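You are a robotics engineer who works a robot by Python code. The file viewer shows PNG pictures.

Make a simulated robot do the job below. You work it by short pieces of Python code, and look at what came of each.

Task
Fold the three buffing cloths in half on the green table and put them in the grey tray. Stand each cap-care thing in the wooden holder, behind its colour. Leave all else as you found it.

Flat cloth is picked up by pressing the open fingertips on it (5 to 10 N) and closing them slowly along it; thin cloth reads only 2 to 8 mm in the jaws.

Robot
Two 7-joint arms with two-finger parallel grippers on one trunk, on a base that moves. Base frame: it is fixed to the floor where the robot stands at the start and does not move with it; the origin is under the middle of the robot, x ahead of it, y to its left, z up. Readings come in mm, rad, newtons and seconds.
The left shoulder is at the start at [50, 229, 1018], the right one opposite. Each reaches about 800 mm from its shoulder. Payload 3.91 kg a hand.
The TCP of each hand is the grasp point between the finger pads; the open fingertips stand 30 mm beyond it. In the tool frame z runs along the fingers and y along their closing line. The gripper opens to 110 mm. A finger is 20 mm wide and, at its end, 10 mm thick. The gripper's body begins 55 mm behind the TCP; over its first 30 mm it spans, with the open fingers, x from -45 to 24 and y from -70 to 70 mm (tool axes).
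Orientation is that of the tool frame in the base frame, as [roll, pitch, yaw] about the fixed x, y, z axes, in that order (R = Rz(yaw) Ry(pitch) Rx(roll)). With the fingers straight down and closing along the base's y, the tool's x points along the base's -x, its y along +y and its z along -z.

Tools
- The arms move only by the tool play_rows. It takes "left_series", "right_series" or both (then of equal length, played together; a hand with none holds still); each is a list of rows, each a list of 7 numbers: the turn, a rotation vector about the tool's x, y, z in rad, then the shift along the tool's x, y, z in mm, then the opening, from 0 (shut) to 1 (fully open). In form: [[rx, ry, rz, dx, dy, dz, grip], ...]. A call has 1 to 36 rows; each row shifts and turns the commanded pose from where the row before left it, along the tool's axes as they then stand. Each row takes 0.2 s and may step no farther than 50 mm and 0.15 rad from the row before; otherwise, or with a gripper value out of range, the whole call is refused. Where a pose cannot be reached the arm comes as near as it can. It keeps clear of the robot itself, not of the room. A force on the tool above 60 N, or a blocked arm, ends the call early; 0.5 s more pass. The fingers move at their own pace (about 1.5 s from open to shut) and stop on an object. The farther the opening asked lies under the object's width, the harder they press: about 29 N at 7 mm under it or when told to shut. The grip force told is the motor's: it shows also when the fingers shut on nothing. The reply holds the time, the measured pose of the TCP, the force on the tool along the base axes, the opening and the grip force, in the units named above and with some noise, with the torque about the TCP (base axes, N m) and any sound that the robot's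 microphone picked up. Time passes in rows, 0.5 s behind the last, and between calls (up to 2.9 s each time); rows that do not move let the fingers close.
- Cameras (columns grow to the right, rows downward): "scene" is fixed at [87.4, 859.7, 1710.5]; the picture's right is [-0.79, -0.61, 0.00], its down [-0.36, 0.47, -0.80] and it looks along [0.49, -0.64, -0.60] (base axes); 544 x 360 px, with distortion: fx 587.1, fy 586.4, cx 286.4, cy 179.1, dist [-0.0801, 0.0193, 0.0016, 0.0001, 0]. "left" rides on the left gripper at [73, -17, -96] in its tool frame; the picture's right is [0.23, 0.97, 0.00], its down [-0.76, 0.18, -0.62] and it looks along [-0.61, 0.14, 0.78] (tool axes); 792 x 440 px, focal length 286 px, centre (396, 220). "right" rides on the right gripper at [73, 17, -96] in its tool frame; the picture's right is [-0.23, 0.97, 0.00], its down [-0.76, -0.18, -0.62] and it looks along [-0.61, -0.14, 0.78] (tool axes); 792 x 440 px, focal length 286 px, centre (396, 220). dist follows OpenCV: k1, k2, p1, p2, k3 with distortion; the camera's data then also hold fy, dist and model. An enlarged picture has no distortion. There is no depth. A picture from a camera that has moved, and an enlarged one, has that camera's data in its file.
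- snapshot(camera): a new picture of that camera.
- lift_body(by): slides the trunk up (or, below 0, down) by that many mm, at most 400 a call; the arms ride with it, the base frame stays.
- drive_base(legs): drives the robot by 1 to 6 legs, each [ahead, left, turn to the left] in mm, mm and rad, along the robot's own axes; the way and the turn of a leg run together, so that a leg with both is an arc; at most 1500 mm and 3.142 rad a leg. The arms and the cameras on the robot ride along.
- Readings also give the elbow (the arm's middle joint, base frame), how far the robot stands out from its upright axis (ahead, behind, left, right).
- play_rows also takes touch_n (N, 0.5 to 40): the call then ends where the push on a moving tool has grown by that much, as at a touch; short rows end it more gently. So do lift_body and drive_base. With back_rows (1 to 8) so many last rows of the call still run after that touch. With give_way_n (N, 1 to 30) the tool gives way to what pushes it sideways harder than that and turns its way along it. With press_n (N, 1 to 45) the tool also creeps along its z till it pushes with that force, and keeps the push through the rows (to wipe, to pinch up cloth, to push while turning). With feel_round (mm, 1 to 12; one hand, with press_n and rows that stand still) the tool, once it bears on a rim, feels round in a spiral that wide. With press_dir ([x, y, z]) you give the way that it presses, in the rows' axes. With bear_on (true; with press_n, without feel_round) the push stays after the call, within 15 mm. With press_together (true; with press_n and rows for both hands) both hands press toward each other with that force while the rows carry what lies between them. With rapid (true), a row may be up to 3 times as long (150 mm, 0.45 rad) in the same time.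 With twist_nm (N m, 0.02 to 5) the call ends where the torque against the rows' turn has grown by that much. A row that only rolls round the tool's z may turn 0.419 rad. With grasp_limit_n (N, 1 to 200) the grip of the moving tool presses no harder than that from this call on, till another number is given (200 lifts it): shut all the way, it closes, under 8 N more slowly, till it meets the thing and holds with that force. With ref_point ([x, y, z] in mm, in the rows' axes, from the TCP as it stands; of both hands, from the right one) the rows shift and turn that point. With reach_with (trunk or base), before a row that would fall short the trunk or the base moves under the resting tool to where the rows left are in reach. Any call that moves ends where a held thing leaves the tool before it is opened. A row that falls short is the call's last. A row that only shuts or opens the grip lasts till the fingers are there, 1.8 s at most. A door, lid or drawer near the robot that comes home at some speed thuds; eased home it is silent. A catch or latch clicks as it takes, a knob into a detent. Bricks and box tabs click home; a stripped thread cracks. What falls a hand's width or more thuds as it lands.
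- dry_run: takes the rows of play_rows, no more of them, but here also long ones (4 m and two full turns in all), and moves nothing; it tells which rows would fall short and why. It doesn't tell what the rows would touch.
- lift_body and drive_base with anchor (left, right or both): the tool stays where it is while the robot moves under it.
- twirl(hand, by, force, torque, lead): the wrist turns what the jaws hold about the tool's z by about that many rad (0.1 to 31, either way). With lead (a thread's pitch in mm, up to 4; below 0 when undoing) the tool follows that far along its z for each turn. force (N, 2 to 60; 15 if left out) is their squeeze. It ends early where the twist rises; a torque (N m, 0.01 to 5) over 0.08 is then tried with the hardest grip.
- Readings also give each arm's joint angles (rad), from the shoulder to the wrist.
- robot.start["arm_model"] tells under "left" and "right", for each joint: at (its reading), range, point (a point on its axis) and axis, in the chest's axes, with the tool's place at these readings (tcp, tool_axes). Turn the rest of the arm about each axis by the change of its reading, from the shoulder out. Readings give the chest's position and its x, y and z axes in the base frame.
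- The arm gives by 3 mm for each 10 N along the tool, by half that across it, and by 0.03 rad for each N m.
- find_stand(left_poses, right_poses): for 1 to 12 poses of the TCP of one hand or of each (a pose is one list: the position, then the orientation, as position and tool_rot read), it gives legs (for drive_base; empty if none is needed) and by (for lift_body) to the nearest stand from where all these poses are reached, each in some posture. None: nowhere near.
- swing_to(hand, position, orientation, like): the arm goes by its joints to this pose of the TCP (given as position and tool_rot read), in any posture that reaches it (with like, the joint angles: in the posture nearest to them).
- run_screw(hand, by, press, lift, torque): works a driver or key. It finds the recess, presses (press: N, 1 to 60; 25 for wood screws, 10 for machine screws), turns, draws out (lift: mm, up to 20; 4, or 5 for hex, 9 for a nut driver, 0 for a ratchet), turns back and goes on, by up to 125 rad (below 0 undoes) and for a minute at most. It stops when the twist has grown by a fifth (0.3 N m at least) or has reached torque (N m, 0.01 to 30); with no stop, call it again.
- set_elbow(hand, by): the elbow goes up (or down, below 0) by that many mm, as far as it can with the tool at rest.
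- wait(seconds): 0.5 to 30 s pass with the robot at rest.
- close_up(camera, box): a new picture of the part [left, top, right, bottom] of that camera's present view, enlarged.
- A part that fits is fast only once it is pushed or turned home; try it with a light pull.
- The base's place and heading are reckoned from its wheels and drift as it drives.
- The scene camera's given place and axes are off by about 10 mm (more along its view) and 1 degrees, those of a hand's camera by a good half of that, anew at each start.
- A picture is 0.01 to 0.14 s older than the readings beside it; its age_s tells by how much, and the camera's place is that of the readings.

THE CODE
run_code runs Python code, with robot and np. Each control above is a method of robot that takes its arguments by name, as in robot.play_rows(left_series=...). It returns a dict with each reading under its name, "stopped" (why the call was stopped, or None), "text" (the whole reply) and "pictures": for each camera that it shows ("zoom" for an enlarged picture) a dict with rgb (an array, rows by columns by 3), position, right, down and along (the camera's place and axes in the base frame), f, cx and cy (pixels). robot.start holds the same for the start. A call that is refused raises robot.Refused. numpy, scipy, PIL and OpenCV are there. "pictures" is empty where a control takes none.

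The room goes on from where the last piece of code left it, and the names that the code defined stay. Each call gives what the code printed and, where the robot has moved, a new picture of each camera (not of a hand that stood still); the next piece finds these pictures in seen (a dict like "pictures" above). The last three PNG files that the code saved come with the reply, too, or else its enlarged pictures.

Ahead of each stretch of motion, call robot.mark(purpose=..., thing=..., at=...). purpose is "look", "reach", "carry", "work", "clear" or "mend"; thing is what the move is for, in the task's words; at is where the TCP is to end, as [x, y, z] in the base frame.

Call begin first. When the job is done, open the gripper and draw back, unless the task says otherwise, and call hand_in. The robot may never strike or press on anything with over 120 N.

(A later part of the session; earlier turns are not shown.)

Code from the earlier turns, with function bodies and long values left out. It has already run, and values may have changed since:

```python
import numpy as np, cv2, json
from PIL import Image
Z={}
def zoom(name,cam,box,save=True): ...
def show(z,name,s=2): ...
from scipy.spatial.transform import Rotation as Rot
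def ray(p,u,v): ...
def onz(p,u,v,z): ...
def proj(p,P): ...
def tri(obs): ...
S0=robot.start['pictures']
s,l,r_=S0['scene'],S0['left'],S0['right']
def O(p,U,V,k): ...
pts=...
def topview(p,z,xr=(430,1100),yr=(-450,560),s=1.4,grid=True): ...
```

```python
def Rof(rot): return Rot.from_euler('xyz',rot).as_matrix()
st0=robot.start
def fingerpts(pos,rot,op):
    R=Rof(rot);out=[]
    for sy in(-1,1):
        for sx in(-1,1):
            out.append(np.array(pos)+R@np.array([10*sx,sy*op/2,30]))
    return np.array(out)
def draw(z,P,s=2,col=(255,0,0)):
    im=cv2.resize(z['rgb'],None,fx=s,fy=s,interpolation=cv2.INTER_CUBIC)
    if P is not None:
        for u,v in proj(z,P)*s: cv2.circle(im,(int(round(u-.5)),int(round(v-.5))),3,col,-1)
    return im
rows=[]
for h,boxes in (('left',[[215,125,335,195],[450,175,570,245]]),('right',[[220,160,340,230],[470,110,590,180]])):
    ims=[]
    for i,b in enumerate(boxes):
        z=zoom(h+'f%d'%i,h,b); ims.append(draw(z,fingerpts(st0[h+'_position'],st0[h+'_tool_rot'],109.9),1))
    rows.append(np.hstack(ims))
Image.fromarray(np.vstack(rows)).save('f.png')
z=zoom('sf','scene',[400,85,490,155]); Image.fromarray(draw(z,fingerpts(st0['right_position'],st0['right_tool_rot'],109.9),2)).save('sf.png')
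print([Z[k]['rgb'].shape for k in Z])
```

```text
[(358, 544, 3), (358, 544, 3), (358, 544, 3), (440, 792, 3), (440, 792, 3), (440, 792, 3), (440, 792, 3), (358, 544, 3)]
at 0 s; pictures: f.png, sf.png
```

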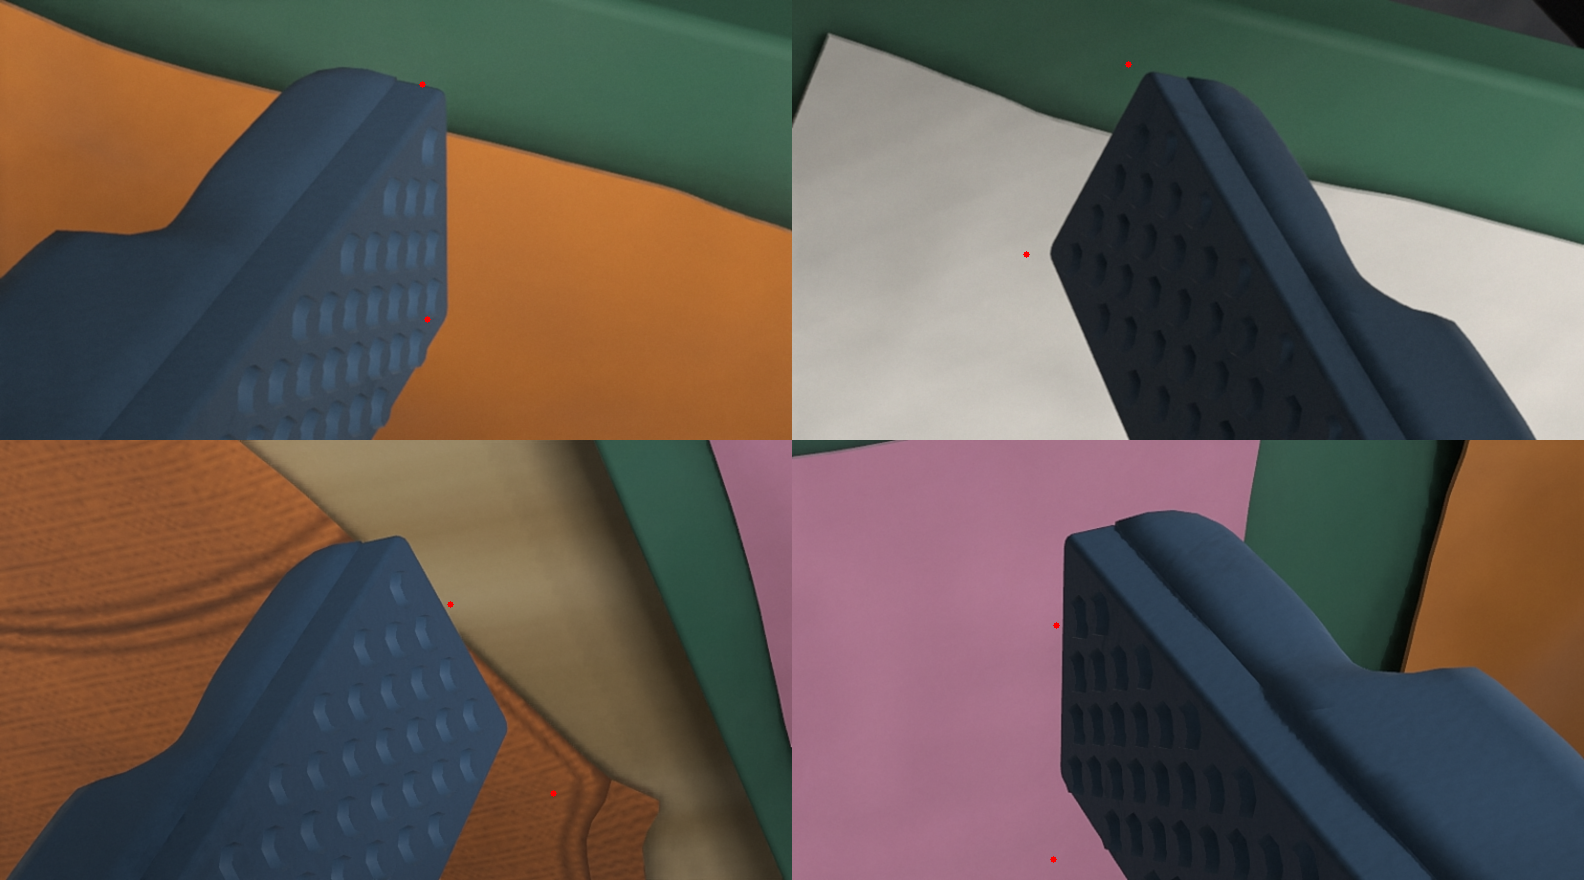

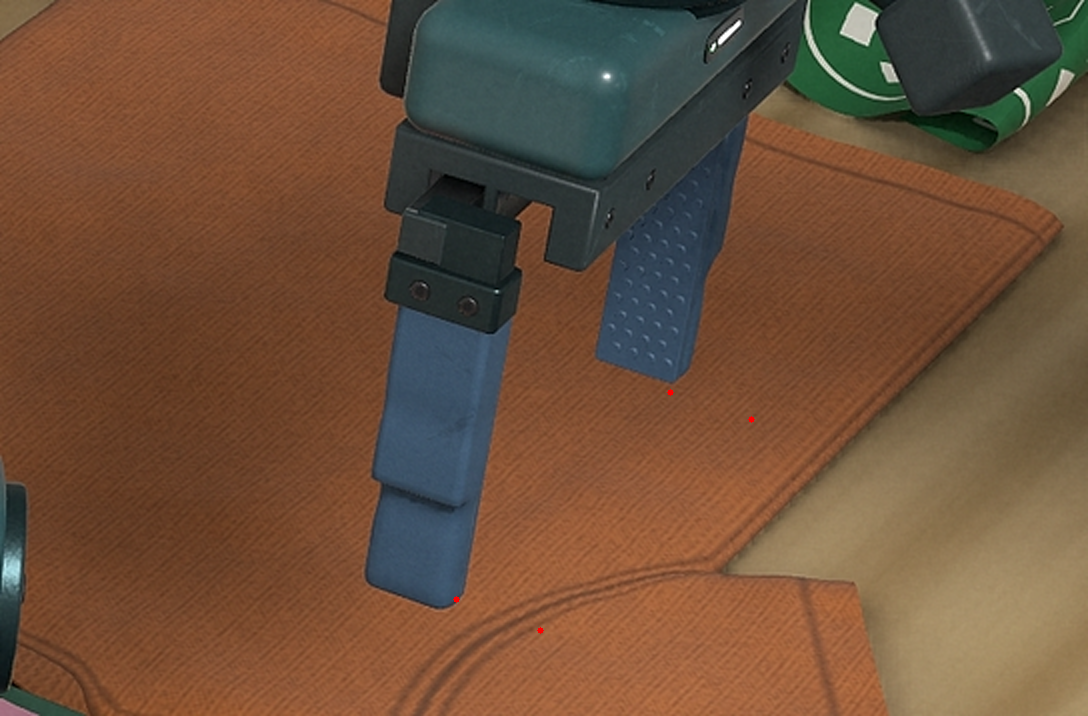

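```python
from scipy.optimize import least_squares
CAL={c:np.zeros(6) for c in('scene','left','right')}
def axes(p):
    M=np.array([p['right'],p['down'],p['along']],float).T
    U,_,Vt=np.linalg.svd(M); return U@Vt
def corr(p,c6):
    M=axes(p); q=dict(p); M2=M@Rot.from_rotvec(c6[3:]).as_matrix()
    q['position']=np.array(p['position'])+M@c6[:3]; q['right'],q['down'],q['along']=M2.T
    return q
def C(p,cam): return corr(p,CAL[cam])
def tp(h,loc,st): return np.array(st[h+'_position'])+Rof(st[h+'_tool_rot'])@np.array(loc,float)
KNOWN=[ # cam, pic, u, v, point, sigma_mm
('left',Z['leftf0'],445,91,tp('left',[10,-55,30],st0),0.4),('left',Z['leftf0'],447,318,tp('left',[-10,-55,30],st0),0.4),
('left',Z['leftf1'],359,70,tp('left',[10,55,30],st0),0.4),('left',Z['leftf1'],257,254,tp('left',[-10,55,30],st0),0.4),
('right',Z['rightf0'],404,94,tp('right',[10,-55,30],st0),0.4),('right',Z['rightf0'],509,288,tp('right',[-10,-55,30],st0),0.4),
('right',Z['rightf1'],273,95,tp('right',[10,55,30],st0),0.4),('right',Z['rightf1'],269,338,tp('right',[-10,55,30],st0),0.4),
('scene',Z['sf'],595/2,359/2,tp('right',[-10,-55,30],st0),3),('scene',Z['sf'],677/2,383/2,tp('right',[10,-55,30],st0),3)]
nm={id(s):'scene',id(l):'left',id(r_):'right'}
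TP={k:[(nm[id(p)],p,u,v) for p,u,v in o] for k,o in pts.items() if k!='tab_nr'}
def resid(p,u,v,P):
    o,d=ray(p,u,v); w=P-o; e=w-d*(w@d); return np.array([e@p['right'],e@p['down']])
def fit():
    keys=list(TP)
    def f(x):
        c={n:x[6*i:6*i+6] for i,n in enumerate(('scene','left','right'))}; zt=x[18]; R=[]
        for n in c:
            k=1 if n=='scene' else 0.55
            R+=list(c[n][:3]/(8*k))+list(c[n][3:]/(0.0175*k))
        for cam,p,u,v,P,sg in KNOWN: R+=list(resid(corr(p,c[cam]),u,v,P)/sg)
        for i,k in enumerate(keys):
            P=np.array([x[19+2*i],x[20+2*i],zt])
            for cam,p,u,v in TP[k]: R+=list(resid(corr(p,c[cam]),u,v,P)/1.5)
        return np.array(R)
    x0=np.r_[np.zeros(18),800,np.concatenate([onz(TP[k][0][1],*TP[k][0][2:],800)[:2] for k in keys])]
    so=least_squares(f,x0,x_scale='jac')
    for i,n in enumerate(('scene','left','right')): CAL[n]=so.x[6*i:6*i+6]; print(n,CAL[n][:3],np.degrees(CAL[n][3:]))
    print('zt',so.x[18],'cost',so.cost); print(so.fun[18:])
    for i,k in enumerate(keys): print(k,so.x[19+2*i:21+2*i])
fit()
```

```text
scene [ 2.7 -0.3  5.5] [-0.1  0.6  0.5]
left [-2.6 -0.3  0.2] [-0.   0.3  0.1]
right [0.9 3.7 5.1] [-0.6  0.3  0.1]
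zt 806.1368818100358 cost 6.938061050151696
[-0.  -0.7  0.   0.8  0.1 -0.6 -0.3  0.5 -0.4 -0.5  0.7  0.6 -0.1 -0.6
 -0.2  0.5 -0.1  0.2 -0.1  0.4  0.  -0.1  0.  -0.1  0.1  0.1 -0.1 -0.1
  0.5 -0.2 -0.5  0.2 -0.5 -0.6 -0.6  0.4  0.7  0.5  0.6 -0.6 -0.5 -0.2
 -0.2  0.2  0.8  0.4  0.3 -0.2]
pink_nr [ 514.9 -360. ]
pink_nl [ 525.9 -113.4]
or_nr [521.3 -81.9]
or_nl [537.2 165. ]
wh_nr [532.9 191.6]
or_fl [784.5 148.4]
wh_fr [781.4 183.3]
at 0 s; pictures: none, as the robot has not moved
```

```python
ZT=804.
za,zb,zc=[C(Z[k],'scene') for k in 'abc']; sc=C(s,'scene')
def g(p,U,V,z,k=2): return onz(p,U/k,V/k,z)
def height(p,base,U,V,k=2):
    o,d=ray(p,U/k,V/k); t=((base[:2]-o[:2])@d[:2])/(d[:2]@d[:2]); return o+t*d
b=g(za,389,540,ZT); print('holder near-left base',b,'top',height(za,b,378,451))
b2=g(za,178,421,ZT); print('holder far-left base',b2,'top',height(za,b2,167,341))
HZ=height(za,b,378,451)[2]
for n,p,U,V in(('cleaner',za,323,326),('proofer',za,480,225),('fresh',za,627,128),('stains',za,767,38),('stains',zb,110,395)): print(n,g(p,U,V,HZ))
for n,cs in(('soap',[(159,305),(223,266),(326,312),(264,353)]),('suede',[(301,225),(350,194),(435,230),(386,263)]),('wax',[(424,152),(480,118),(549,147),(494,183)])):
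    P=np.array([g(zb,U,V,HZ) for U,V in cs]); print(n,P.mean(0),[round(np.linalg.norm(P[i]-P[(i+1)%4]),1) for i in range(4)])
print('holder far right',g(zb,473,86,HZ),g(zb,672,161,HZ))
b=g(zc,420,630,ZT); print('tray nl',b,height(zc,b,415,586)); TZ=height(zc,b,415,586)[2]
for U,V in((415,586),(890,232),(636,92),(160,398)): print(' tray rim',g(zc,U,V,TZ))
print('table corners',g(zc,124,422,ZT),g(sc,1335,520,ZT,3))
for n,p,(Ub,Vb),w,(Ut,Vt) in(('green',za,(690,549),138,(675,250)),('white',za,(867,357),94,(858,94)),('blue',zb,(850,400),100,(865,110)),('red',za,(548,684),80,(531,453))):
    f=g(p,Ub,Vb,ZT); o=p['position']; dist=(f-o)@p['along']; rad=w/2/2/p['f']*dist
    hd=(f-o)[:2]; hd/=np.linalg.norm(hd); c=f.copy(); c[:2]+=hd*rad
    print(n,c,'dia',round(2*rad,1),'top',height(p,c,Ut,Vt))
for n,p,bs,tops in(('suede',za,(1000,287),[(911,101),(957,72),(1044,112),(996,143)]),('soap',zb,(563,484),[(536,282),(660,259),(692,297),(563,322)]),('wax',zb,(703,374),[(640,203),(689,168),(757,194),(705,229)])):
    b=g(p,*bs,ZT); h=height(p,b,*tops[3])[2]; P=np.array([g(p,U,V,h) for U,V in tops]); print(n,'h',h-ZT,P.mean(0),[round(np.linalg.norm(P[i]-P[(i+1)%4]),1) for i in range(4)]); print(P)
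Image.fromarray(topview(sc,ZT+2,grid=50)).save('ts.png')
```

```text
holder near-left base [908.6 106.8 804. ] top [908.8 106.9 838.6]
holder far-left base [1002.4  103.7  804. ] top [1002.2  103.5  835.5]
cleaner [965.7  71.8 838.6]
proofer [963.2   3.  838.6]
fresh [961.6 -66.3 838.6]
stains [ 959.  -135.   838.6]
stains [ 959.4 -135.3  838.6]
soap [ 957.3 -204.6  838.6] [np.float64(33.3), np.float64(47.5), np.float64(33.3), np.float64(48.3)]
suede [ 955.  -273.2  838.6] [np.float64(27.4), np.float64(39.4), np.float64(28.1), np.float64(39.8)]
wax [ 953.1 -342.5  838.6] [np.float64(32.2), np.float64(32.7), np.float64(32.7), np.float64(33.5)]
holder far right [ 984.8 -377.2  838.6] [ 894.3 -376.4  838.6]
tray nl [819.2 444.1 804. ] [817.9 441.8 832. ]
 tray rim [817.9 441.8 832. ]
 tray rim [808.9 138.8 832. ]
 tray rim [999.7 135.1 832. ]
 tray rim [1007.8  437.7  832. ]
table corners [1037.2  445.   804. ] [ 494.6 -378.5  804. ]
green [846.8  39.9 804. ] dia 41.9 top [845.8  39.  901. ]
white [859.3 -63.1 804. ] dia 30.1 top [859.3 -63.1 895.4]
blue [ 793.  -342.6  804. ] dia 35.1 top [ 794.2 -341.9  910.4]
red [833.9 118.9 804. ] dia 23.4 top [833.1 118.1 881.1]
suede h 57.16727352935254 [ 856.4 -119.   861.2] [np.float64(22.2), np.float64(36.7), np.float64(23.2), np.float64(36.6)]
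[[ 875.5 -108.9  861.2]
 [ 873.9 -131.   861.2]
 [ 837.3 -129.5  861.2]
 [ 839.  -106.4  861.2]]
soap h 65.50025212482501 [ 833.8 -250.7  869.5] [np.float64(44.9), np.float64(26.0), np.float64(46.4), np.float64(26.4)]
[[ 857.5 -239.3  869.5]
 [ 832.2 -276.4  869.5]
 [ 810.  -262.9  869.5]
 [ 835.7 -224.3  869.5]]
wax h 59.757054656989 [ 849.4 -325.1  863.8] [np.float64(29.9), np.float64(29.0), np.float64(30.3), np.float64(27.9)]
[[ 863.8 -310.5  863.8]
 [ 863.5 -340.4  863.8]
 [ 834.5 -340.   863.8]
 [ 836.  -309.7  863.8]]
at 0 s; pictures: ts.png
```

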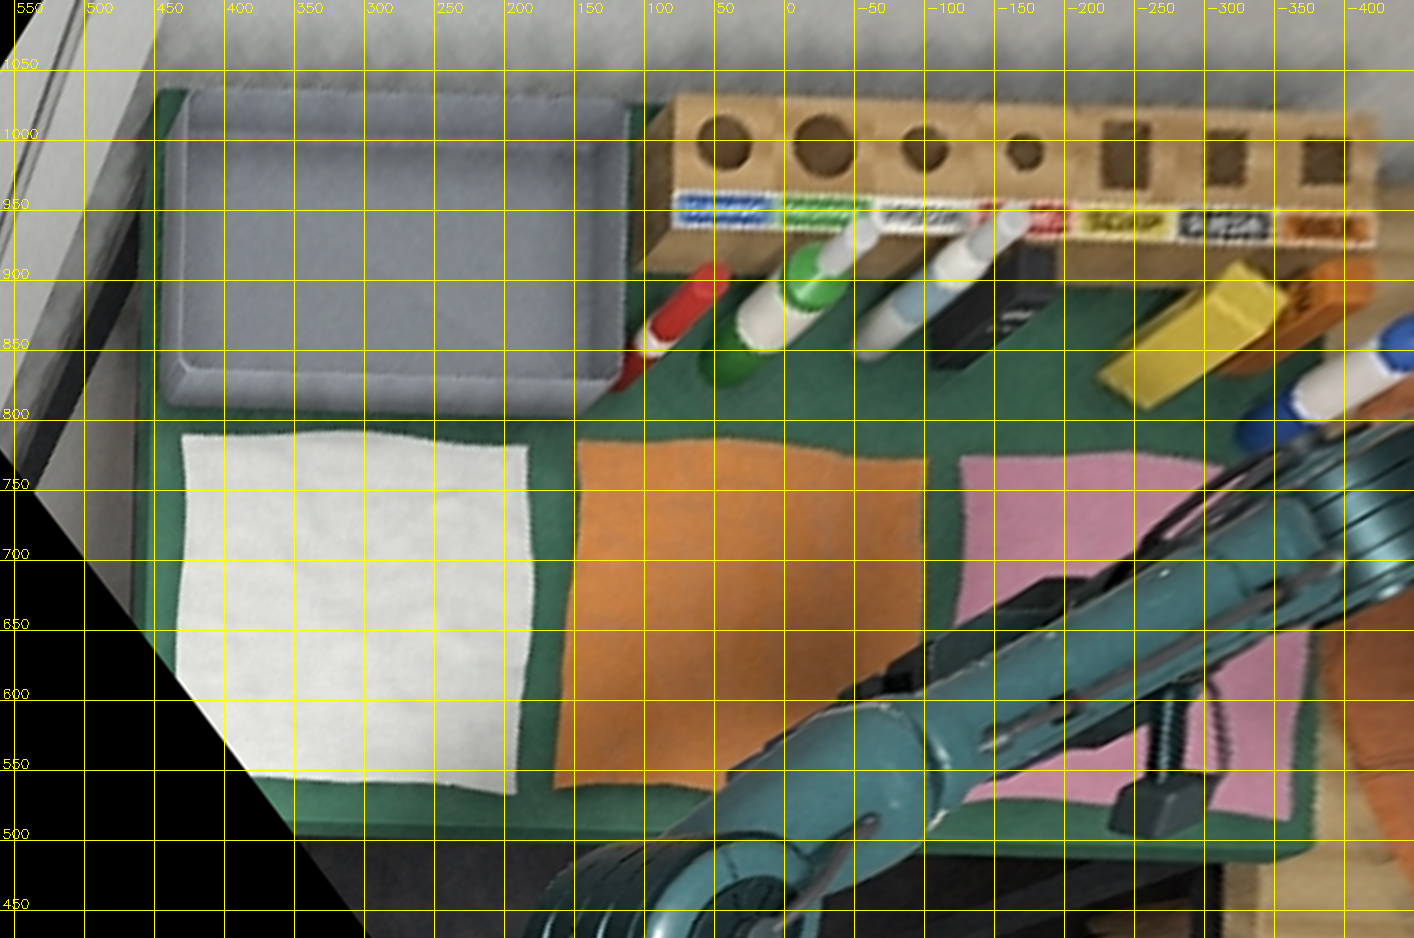

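```python
AM=robot.start['arm_model']
def fk(h,q,full=False):
    m=AM[h]; R=np.eye(3); t=np.zeros(3); pts_=[]
    for i in range(7):
        a=np.array(m['axis'][i]); a=a/np.linalg.norm(a); p=np.array(m['point'][i])
        pts_.append(R@p+t)
        Ri=Rot.from_rotvec(a*(q[i]-m['at'][i])).as_matrix(); ti=p-Ri@p
        t=R@ti+t; R=R@Ri
    T=np.array(m['tool_axes']).T
    return (R@np.array(m['tcp'])+t, R@T, np.array(pts_)) if full else (R@np.array(m['tcp'])+t, R@T)
RD=np.diag([-1.,1,-1])
def ori(yaw=0,tilt=0,tdir=0,lean=0):
    # fingers down, spun by yaw about the vertical; then tilted so that they point toward heading tdir
    ax=np.array([np.sin(np.radians(tdir)),-np.cos(np.radians(tdir)),0])
    return Rot.from_rotvec([np.radians(lean),0,0]).as_matrix()@Rot.from_rotvec(ax*np.radians(tilt)).as_matrix()@Rot.from_euler('z',yaw,degrees=True).as_matrix()@RD
def eul(R): return [float(v) for v in Rot.from_matrix(R).as_euler('xyz')]
def ik(h,P,R,base,q0,zc=1017.7,w=1.0):
    Rb=Rot.from_euler('z',base[2]).as_matrix(); Pc=Rb.T@(np.array(P)-np.array([base[0],base[1],zc])); Rc=Rb.T@R
    rg=np.array(AM[h]['range']); q0=np.clip(q0,rg[:,0]+.03,rg[:,1]-.03)
    def f(q):
        p,Rq=fk(h,q); return np.r_[p-Pc,200*Rot.from_matrix(Rq@Rc.T).as_rotvec(),w*(q-q0)]
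    so=least_squares(f,q0,bounds=(rg[:,0]+.02,rg[:,1]-.02),max_nfev=60)
    return so.x,np.linalg.norm(so.fun[:6])
def pose(P,R): return [float(v) for v in P]+eul(R)
print(ori(0,30)[:,2], ori(90)[:,0])
for t in(0,20,30,40):
    r=robot.find_stand(left_poses=[pose([960,390,950],ori(0,t)),pose([550,410,836],ori(0,0))],right_poses=[pose([960,190,950],ori(0,t)),pose([550,210,836],ori(0,0))])
    print(t,r['text'])
for t in(0,20,30,40):
    r=robot.find_stand(right_poses=[pose([953,-342,870],ori(0,t)),pose([953,-342,920],ori(0,t))]); print(t,r['text'])
```

```text
[ 0.5  0.  -0.9] [-0. -1.  0.]
0 legs: None
by: None
20 legs: None
by: None
30 legs: [[300.0, 225.0, 0.0], [0.0, 0.0, 0.262]]
by: 100.0
40 legs: [[300.0, 225.0, 0.0]]
by: 200.0
0 legs: [[300.0, -75.0, 0.0], [0.0, 0.0, 0.524]]
by: 0.0
20 legs: [[375.0, 0.0, 0.0]]
by: 0.0
30 legs: [[375.0, 0.0, 0.0]]
by: 0.0
40 legs: [[300.0, -75.0, 0.0]]
by: 0.0
at 0 s; pictures: scene
```

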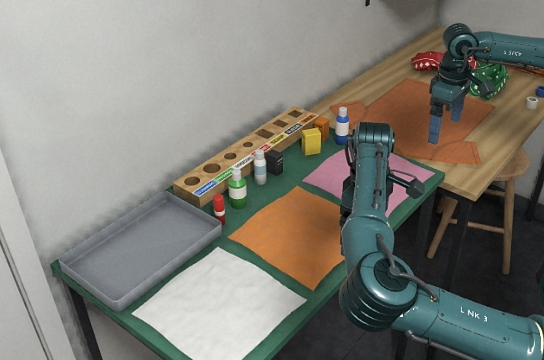

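```python
for x in(1000,1050,1100,1150,1200,1300,1500):
    r=robot.find_stand(left_poses=[pose([x,250,950],ori(0,0))]); print(x,r['text'].replace('\n',' '))
for h in('left','right'):
    p=np.array(AM[h]['point']); print(np.linalg.norm(p[3]-p[1]),np.linalg.norm(p[5]-p[3]),np.linalg.norm(np.array(AM[h]['tcp'])-p[5]))
    q=np.array(AM[h]['at']); 
    for e in(0.035,0.3,0.5,0.7,2.5):
        q[3]=e; P=fk(h,q,True)[2]; print(e,np.linalg.norm(P[5]-P[1]))
```

```text
1000 legs: [[300.0, 75.0, 0.0], [0.0, 0.0, -1.047]] by: 100.0
1050 legs: [[300.0, 150.0, 0.0], [0.0, 0.0, -1.047]] by: 100.0
1100 legs: [[300.0, 150.0, 0.0], [0.0, 0.0, -1.047]] by: 100.0
1150 legs: [[750.0, 750.0, 0.0], [0.0, 0.0, -1.571]] by: 100.0
1200 legs: [[750.0, 750.0, 0.0], [0.0, 0.0, -1.571]] by: 100.0
1300 legs: [[750.0, 750.0, 0.0], [0.0, 0.0, -1.571]] by: 100.0
1500 legs: None by: None
310.6924041556214 300.6971399930502 190.00305260705682
0.035 610.6871506171019
0.3 609.2058556835931
0.5 601.0097455147285
0.7 586.8102683259874
2.5 230.5022525267282
310.59156459891176 300.62790954932973 190.00805246094177
0.035 610.5129748743219
0.3 609.0439541498648
0.5 600.8589888137366
0.7 586.6721522572604
2.5 230.52001940794534
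at 0 s; pictures: scene
```

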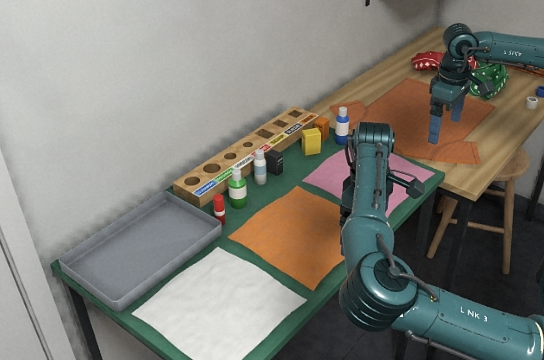

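```python
import time
t0=time.time()
for bx,by in[(375,150),(375,75),(375,-75),(375,-150),(300,300),(300,375),(300,-150),(300,-225),(225,300),(225,-150),(225,-225),(150,-225),(450,0)]:
    r=robot.find_stand(left_poses=[pose([bx+50+565,by+229,900],ori(0,0))],right_poses=[pose([bx+50+565,by-229,900],ori(0,0))]); print((bx,by),r['text'].replace('\n',' '))
print(time.time()-t0)
```

```text
(375, 150) legs: [[375.0, 150.0, 0.0]] by: 100.0
(375, 75) legs: [[375.0, 75.0, 0.0]] by: 100.0
(375, -75) legs: [[375.0, 0.0, 0.0]] by: 100.0
(375, -150) legs: None by: None
(300, 300) legs: [[375.0, 150.0, 0.0]] by: 100.0
(300, 375) legs: [[675.0, 750.0, 0.0]] by: 0.0
(300, -150) legs: [[375.0, 0.0, 0.0]] by: 100.0
(300, -225) legs: [[375.0, 0.0, 0.0]] by: 100.0
(225, 300) legs: [[375.0, 75.0, 0.0]] by: 0.0
(225, -150) legs: [[375.0, 0.0, 0.0]] by: 0.0
(225, -225) legs: [[375.0, 0.0, 0.0]] by: 0.0
(150, -225) legs: [[300.0, 0.0, 0.0]] by: 0.0
(450, 0) legs: None by: None
2.218395471572876
at 0 s; pictures: scene
```

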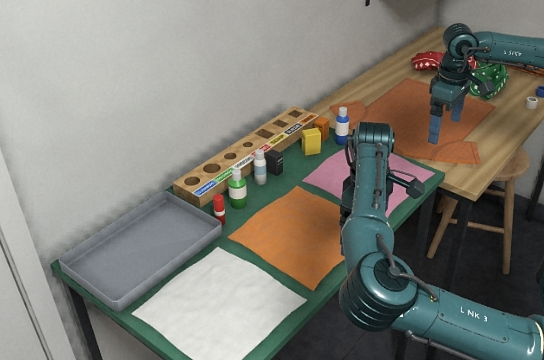

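```python
z=zoom('e1','right',[310,85,555,221]); z=C(z,'right')
im=topview(z,806,xr=(495,560),yr=(-375,-100),s=5,grid=False)
Image.fromarray(im).save('e1.png')
d=im[:,:,0].astype(float)-im[:,:,1]
ed=np.array([ (np.clip((d[:,c]+25)/80,0,1)).sum() for c in range(100,1280)])/5
from scipy.ndimage import gaussian_filter1d as gf
sl=gf(ed,6,order=1)*5
pl=np.full((400,1375,3),255,'u1')
cv2.polylines(pl,[np.c_[np.arange(100,1280),200-sl*800].astype('i4')],False,(0,0,0))
Image.fromarray(np.vstack([im,pl])).save('e1.png')
z=zoom('e2','scene',[120,235,320,360]); show(z,'e2')
```

```text
at 0 s; pictures: e1.png, e2.png
```

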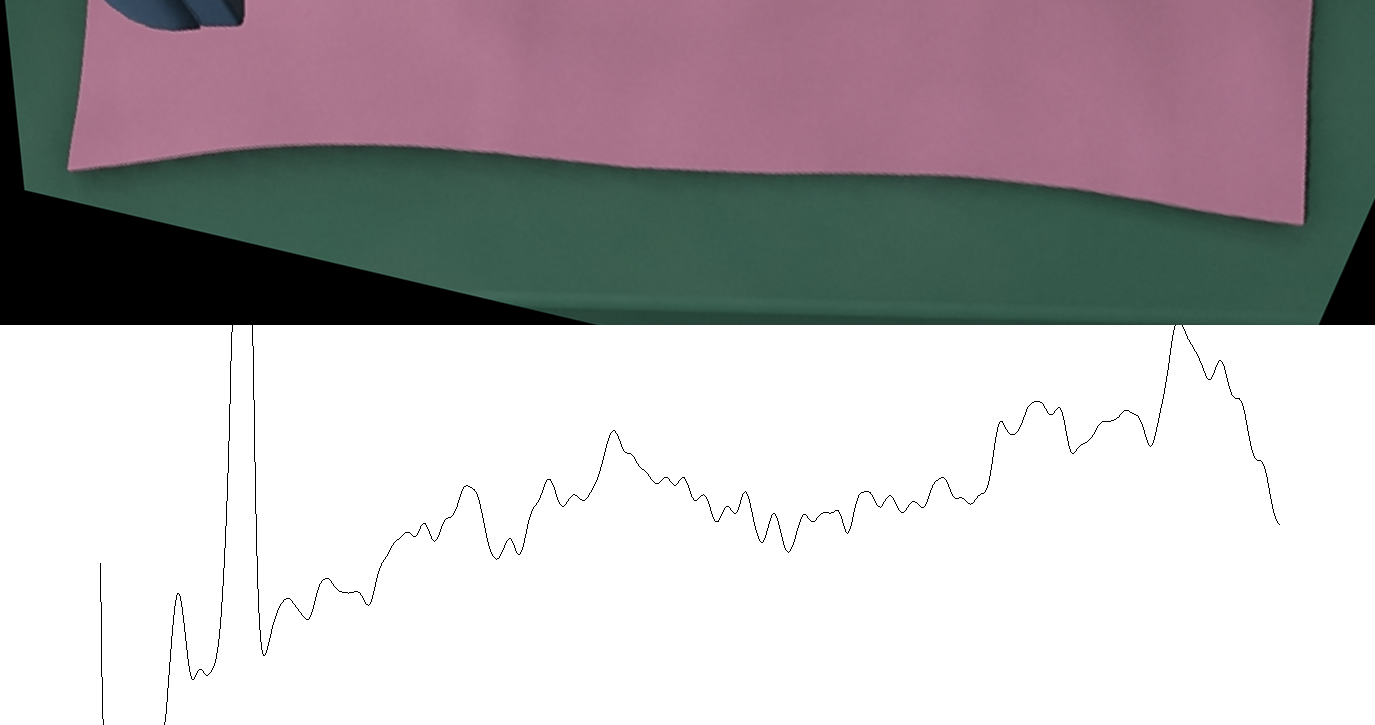

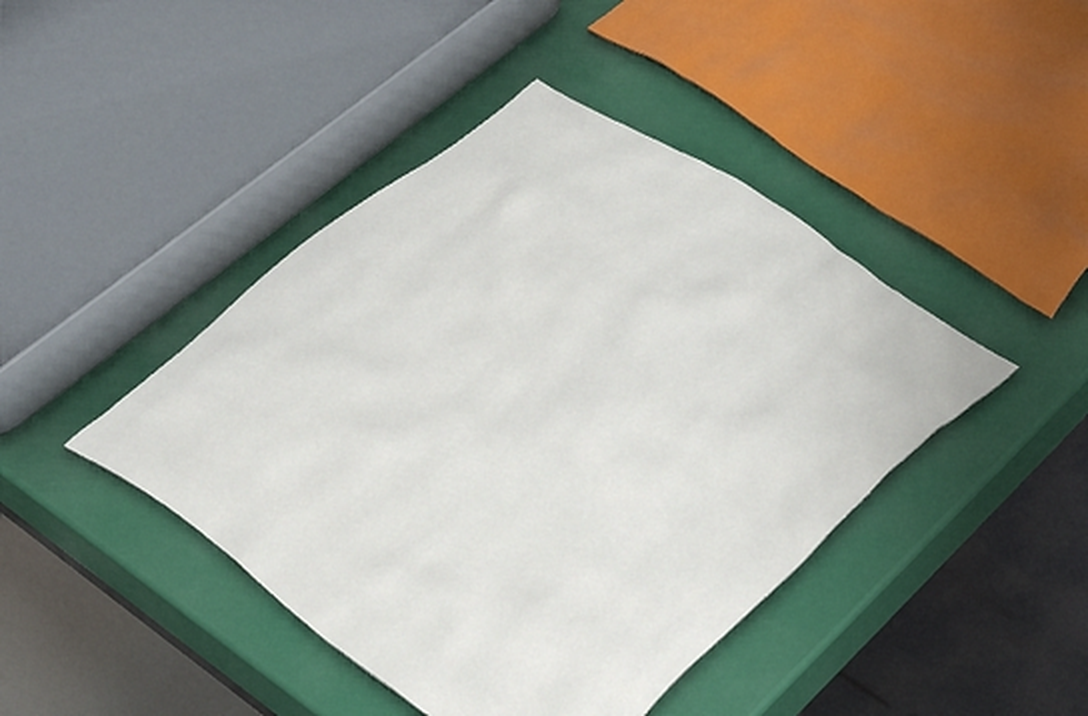

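```python
ST=dict(robot.start)
def upd(r):
    for k,v in r.items():
        if k not in('pictures',): ST[k]=v
    return r
def cur(h): return np.array(ST[h+'_position'],float),Rof(ST[h+'_tool_rot'])
def brief(r):
    print('stopped:',r.get('stopped'))
    for h in('left','right'):
        if h+'_position' in r: print(h,r[h+'_position'],r[h+'_tool_rot'],'F',r[h+'_force'],'op',r[h+'_opening'],'gf',r[h+'_grasp_force'],'q',r.get(h+'_joint angles'))
robot.mark(purpose='reach',thing='white buffing cloth',at=[560,400,870])
r=upd(robot.drive_base(legs=[[267,213,0]])); print(r['text'])
```

```text
time_s: 2.5
left_position: [728.4, 318.6, 981.2]
left_tool_rot: [-3.137, -0.002, 3.133]
left_force: [-0.1, -0.4, -0.2]
left_torque: [0.05, -0.01, -0.01]
left_opening: 109.9
left_grasp_force: 0.1
left_joint angles: [1.963, 0.518, -1.623, 1.585, 1.92, -1.703, 1.077]
left_elbow: [574.0, 572.9, 1124.0]
right_position: [740.4, -54.9, 1028.0]
right_tool_rot: [-3.136, -0.009, 3.135]
right_force: [0.0, -0.1, 0.1]
right_torque: [0.01, 0.0, -0.01]
right_opening: 109.9
right_grasp_force: 0.2
right_joint angles: [2.281, 0.761, -1.984, 1.496, -1.082, 1.723, -2.475]
right_elbow: [498.0, -220.8, 1166.2]
trunk travel left (down, up): [-238.0, 265.0]
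robot x, y, heading: [263.7, 211.4, -0.004]
stands out: [530.0, 300.0, 430.0, 500.0]
chest position: [264.1, 208.9, 1017.7]
chest axes: [[1.0, -0.0035, 0.0004], [0.0035, 1.0, 0.0003], [-0.0004, -0.0003, 1.0]]
at 3 s; pictures: scene, right, left
```

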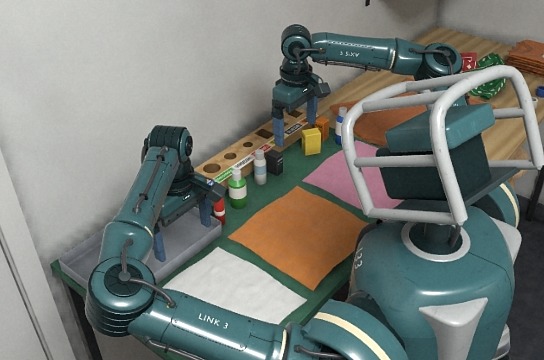

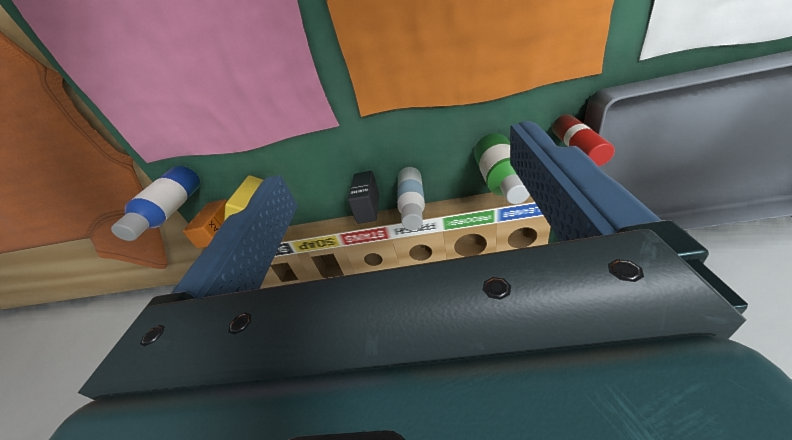

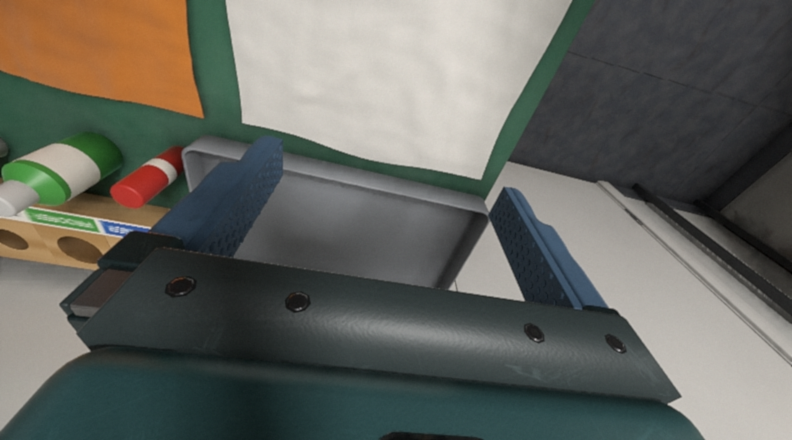

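```python
S1=dict(seen); st1=dict(ST)
zoom('r1a','right',[100,140,300,290]); zoom('r1b','right',[330,120,560,280]); zoom('r1c','right',[520,40,720,180])
zoom('l1a','left',[0,95,300,275]); zoom('s1a','scene',[140,180,240,275]); zoom('s1b','scene',[260,85,340,160])
show(Z['r1a'],'a',2); show(Z['r1b'],'b',2); show(Z['l1a'],'c',2)
```

```text
at 3 s; pictures: a.png, b.png, c.png
```

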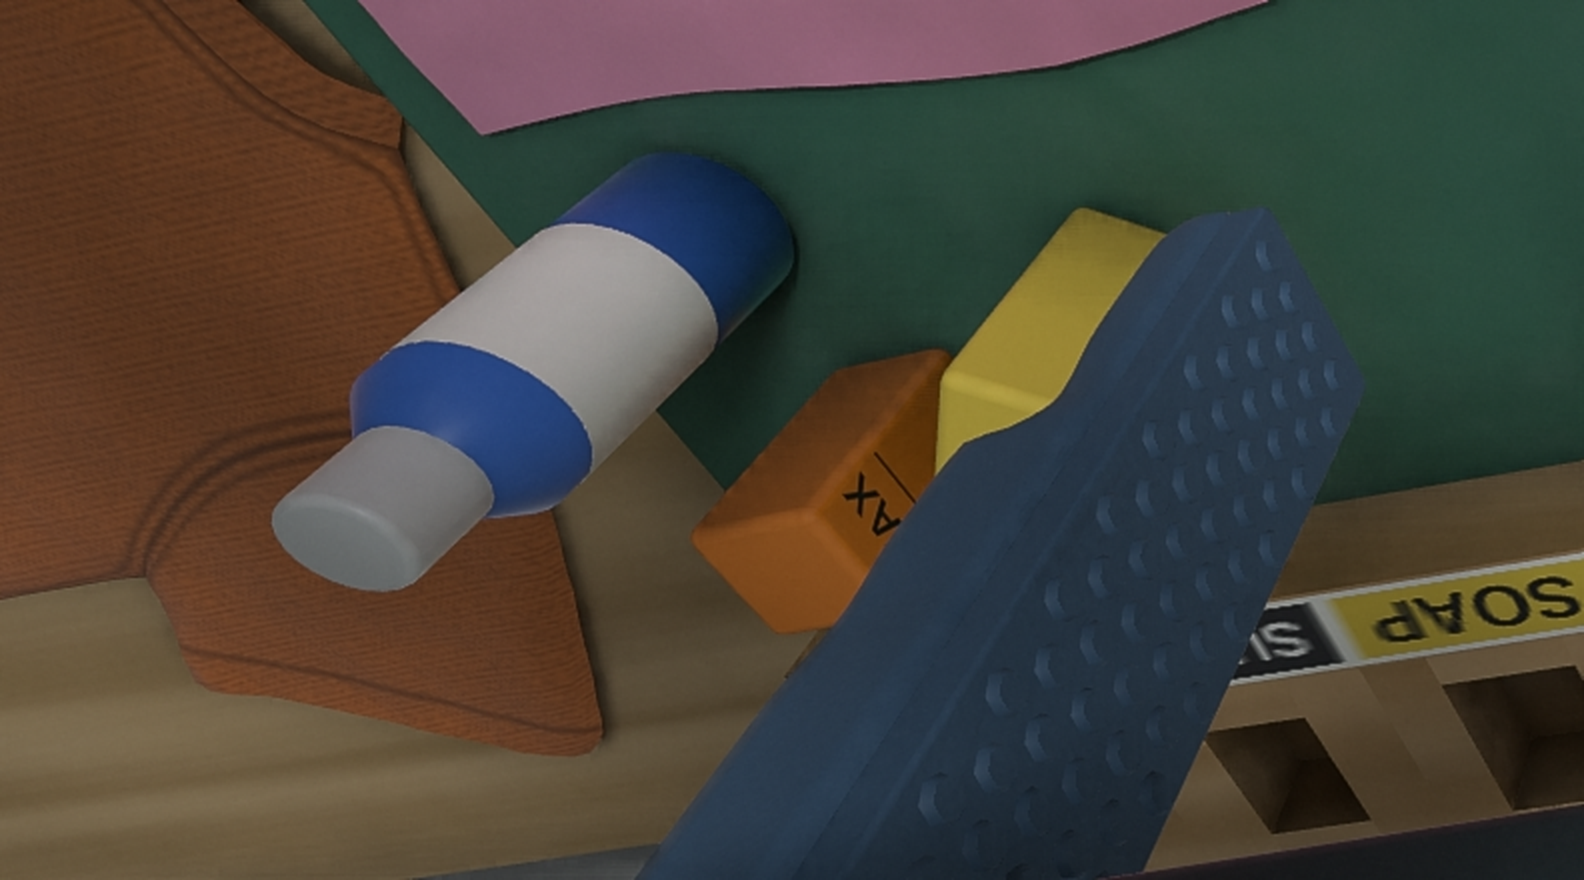

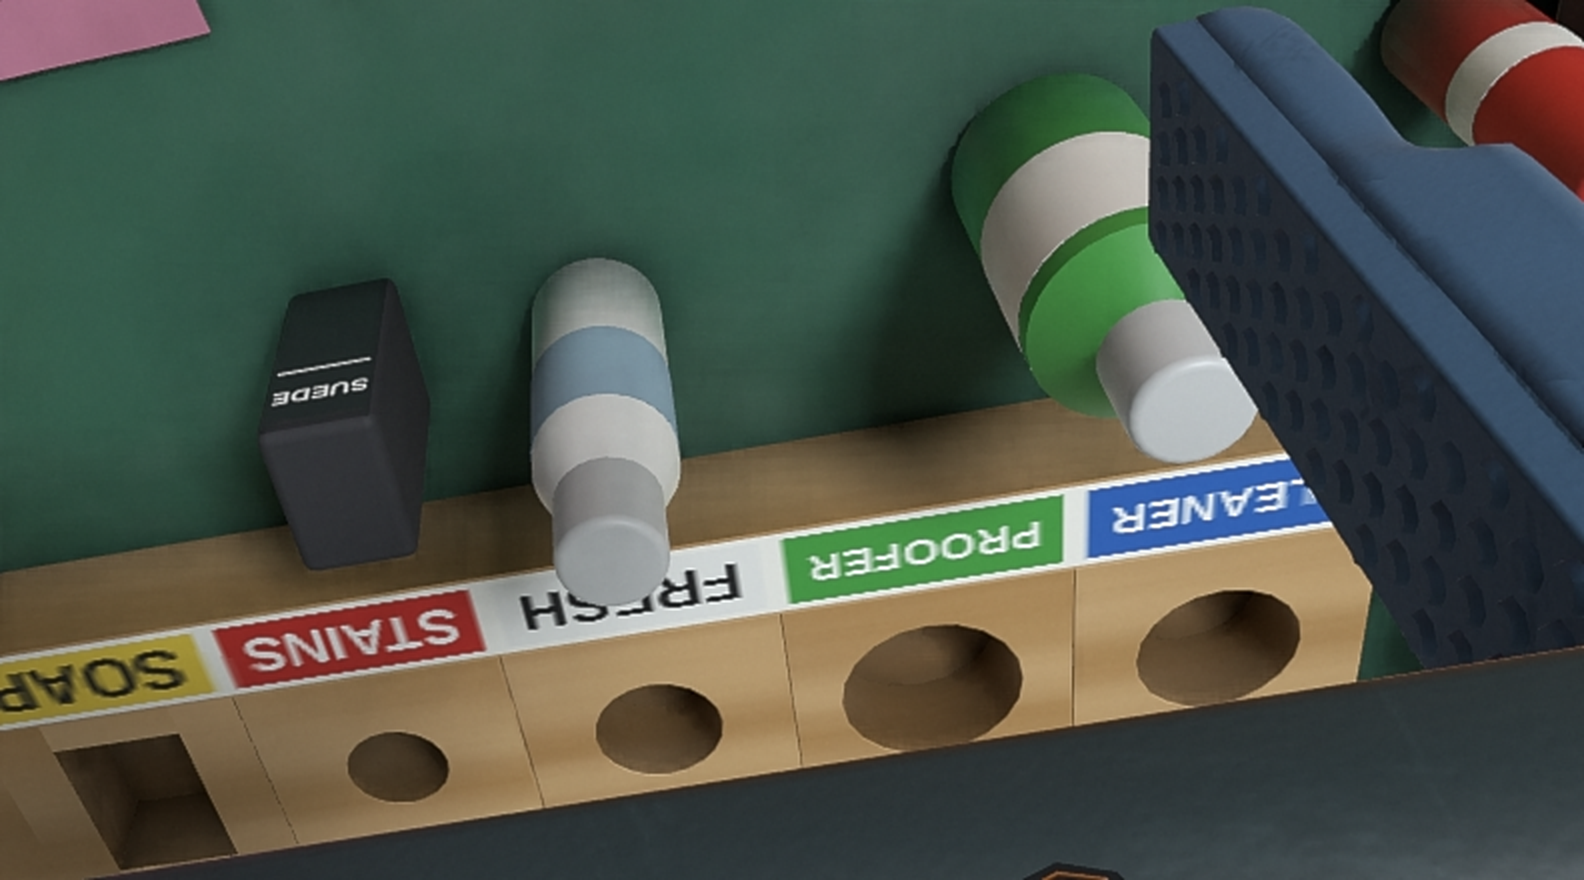

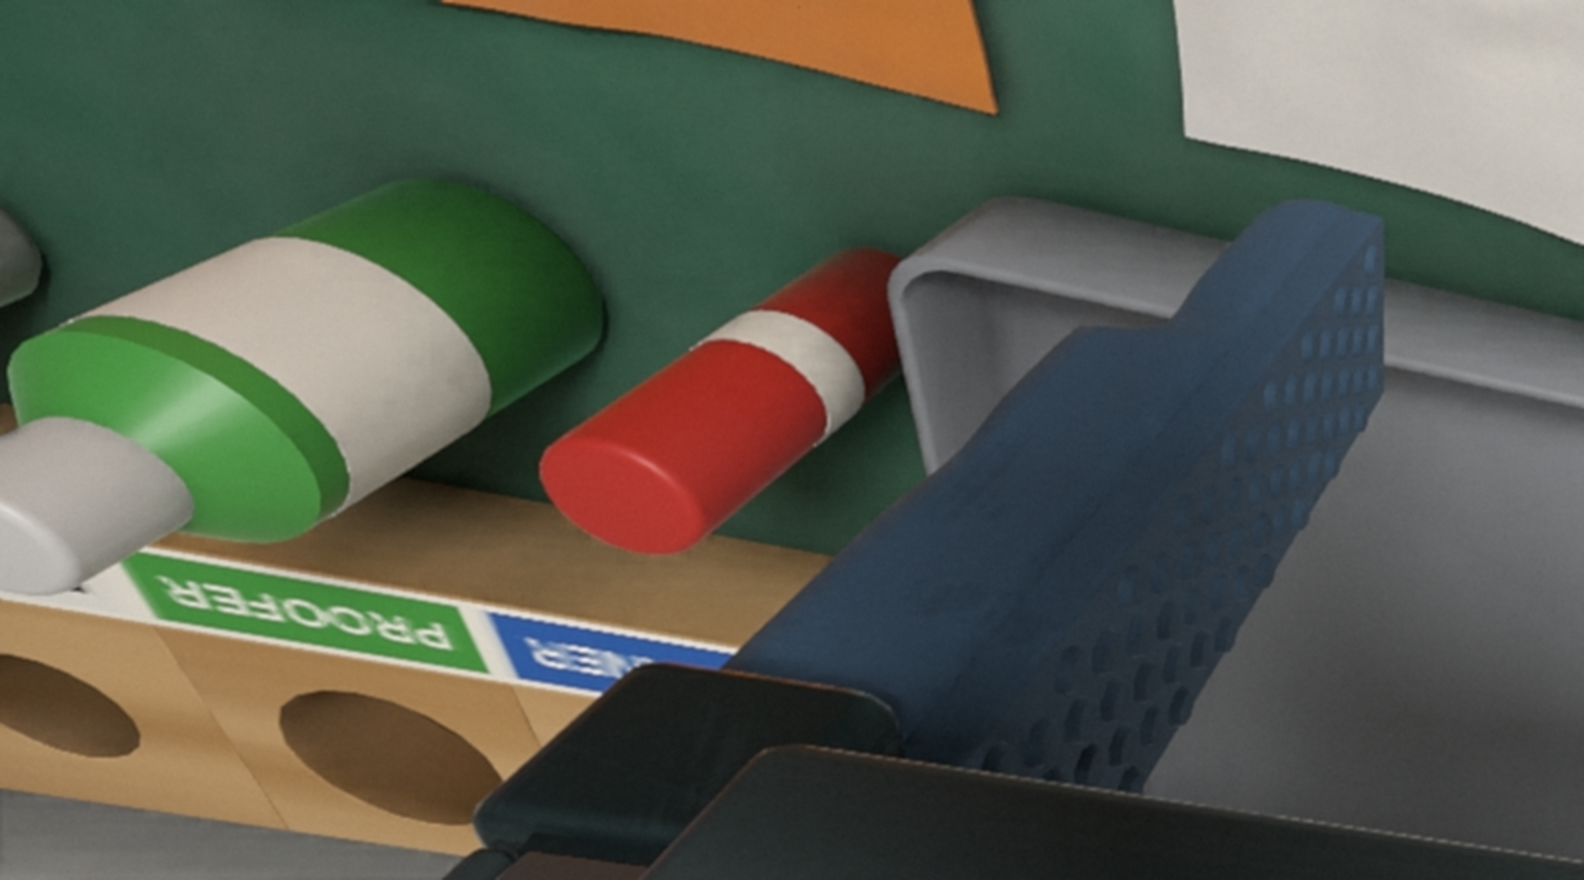

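```python
for n,c in (('ts','scene'),('tl','left'),('tr','right')): Image.fromarray(topview(C(S1[c],c),806,xr=(480,1050),grid=50)).save(n+'.png')
```

```text
at 3 s; pictures: ts.png, tl.png, tr.png
```

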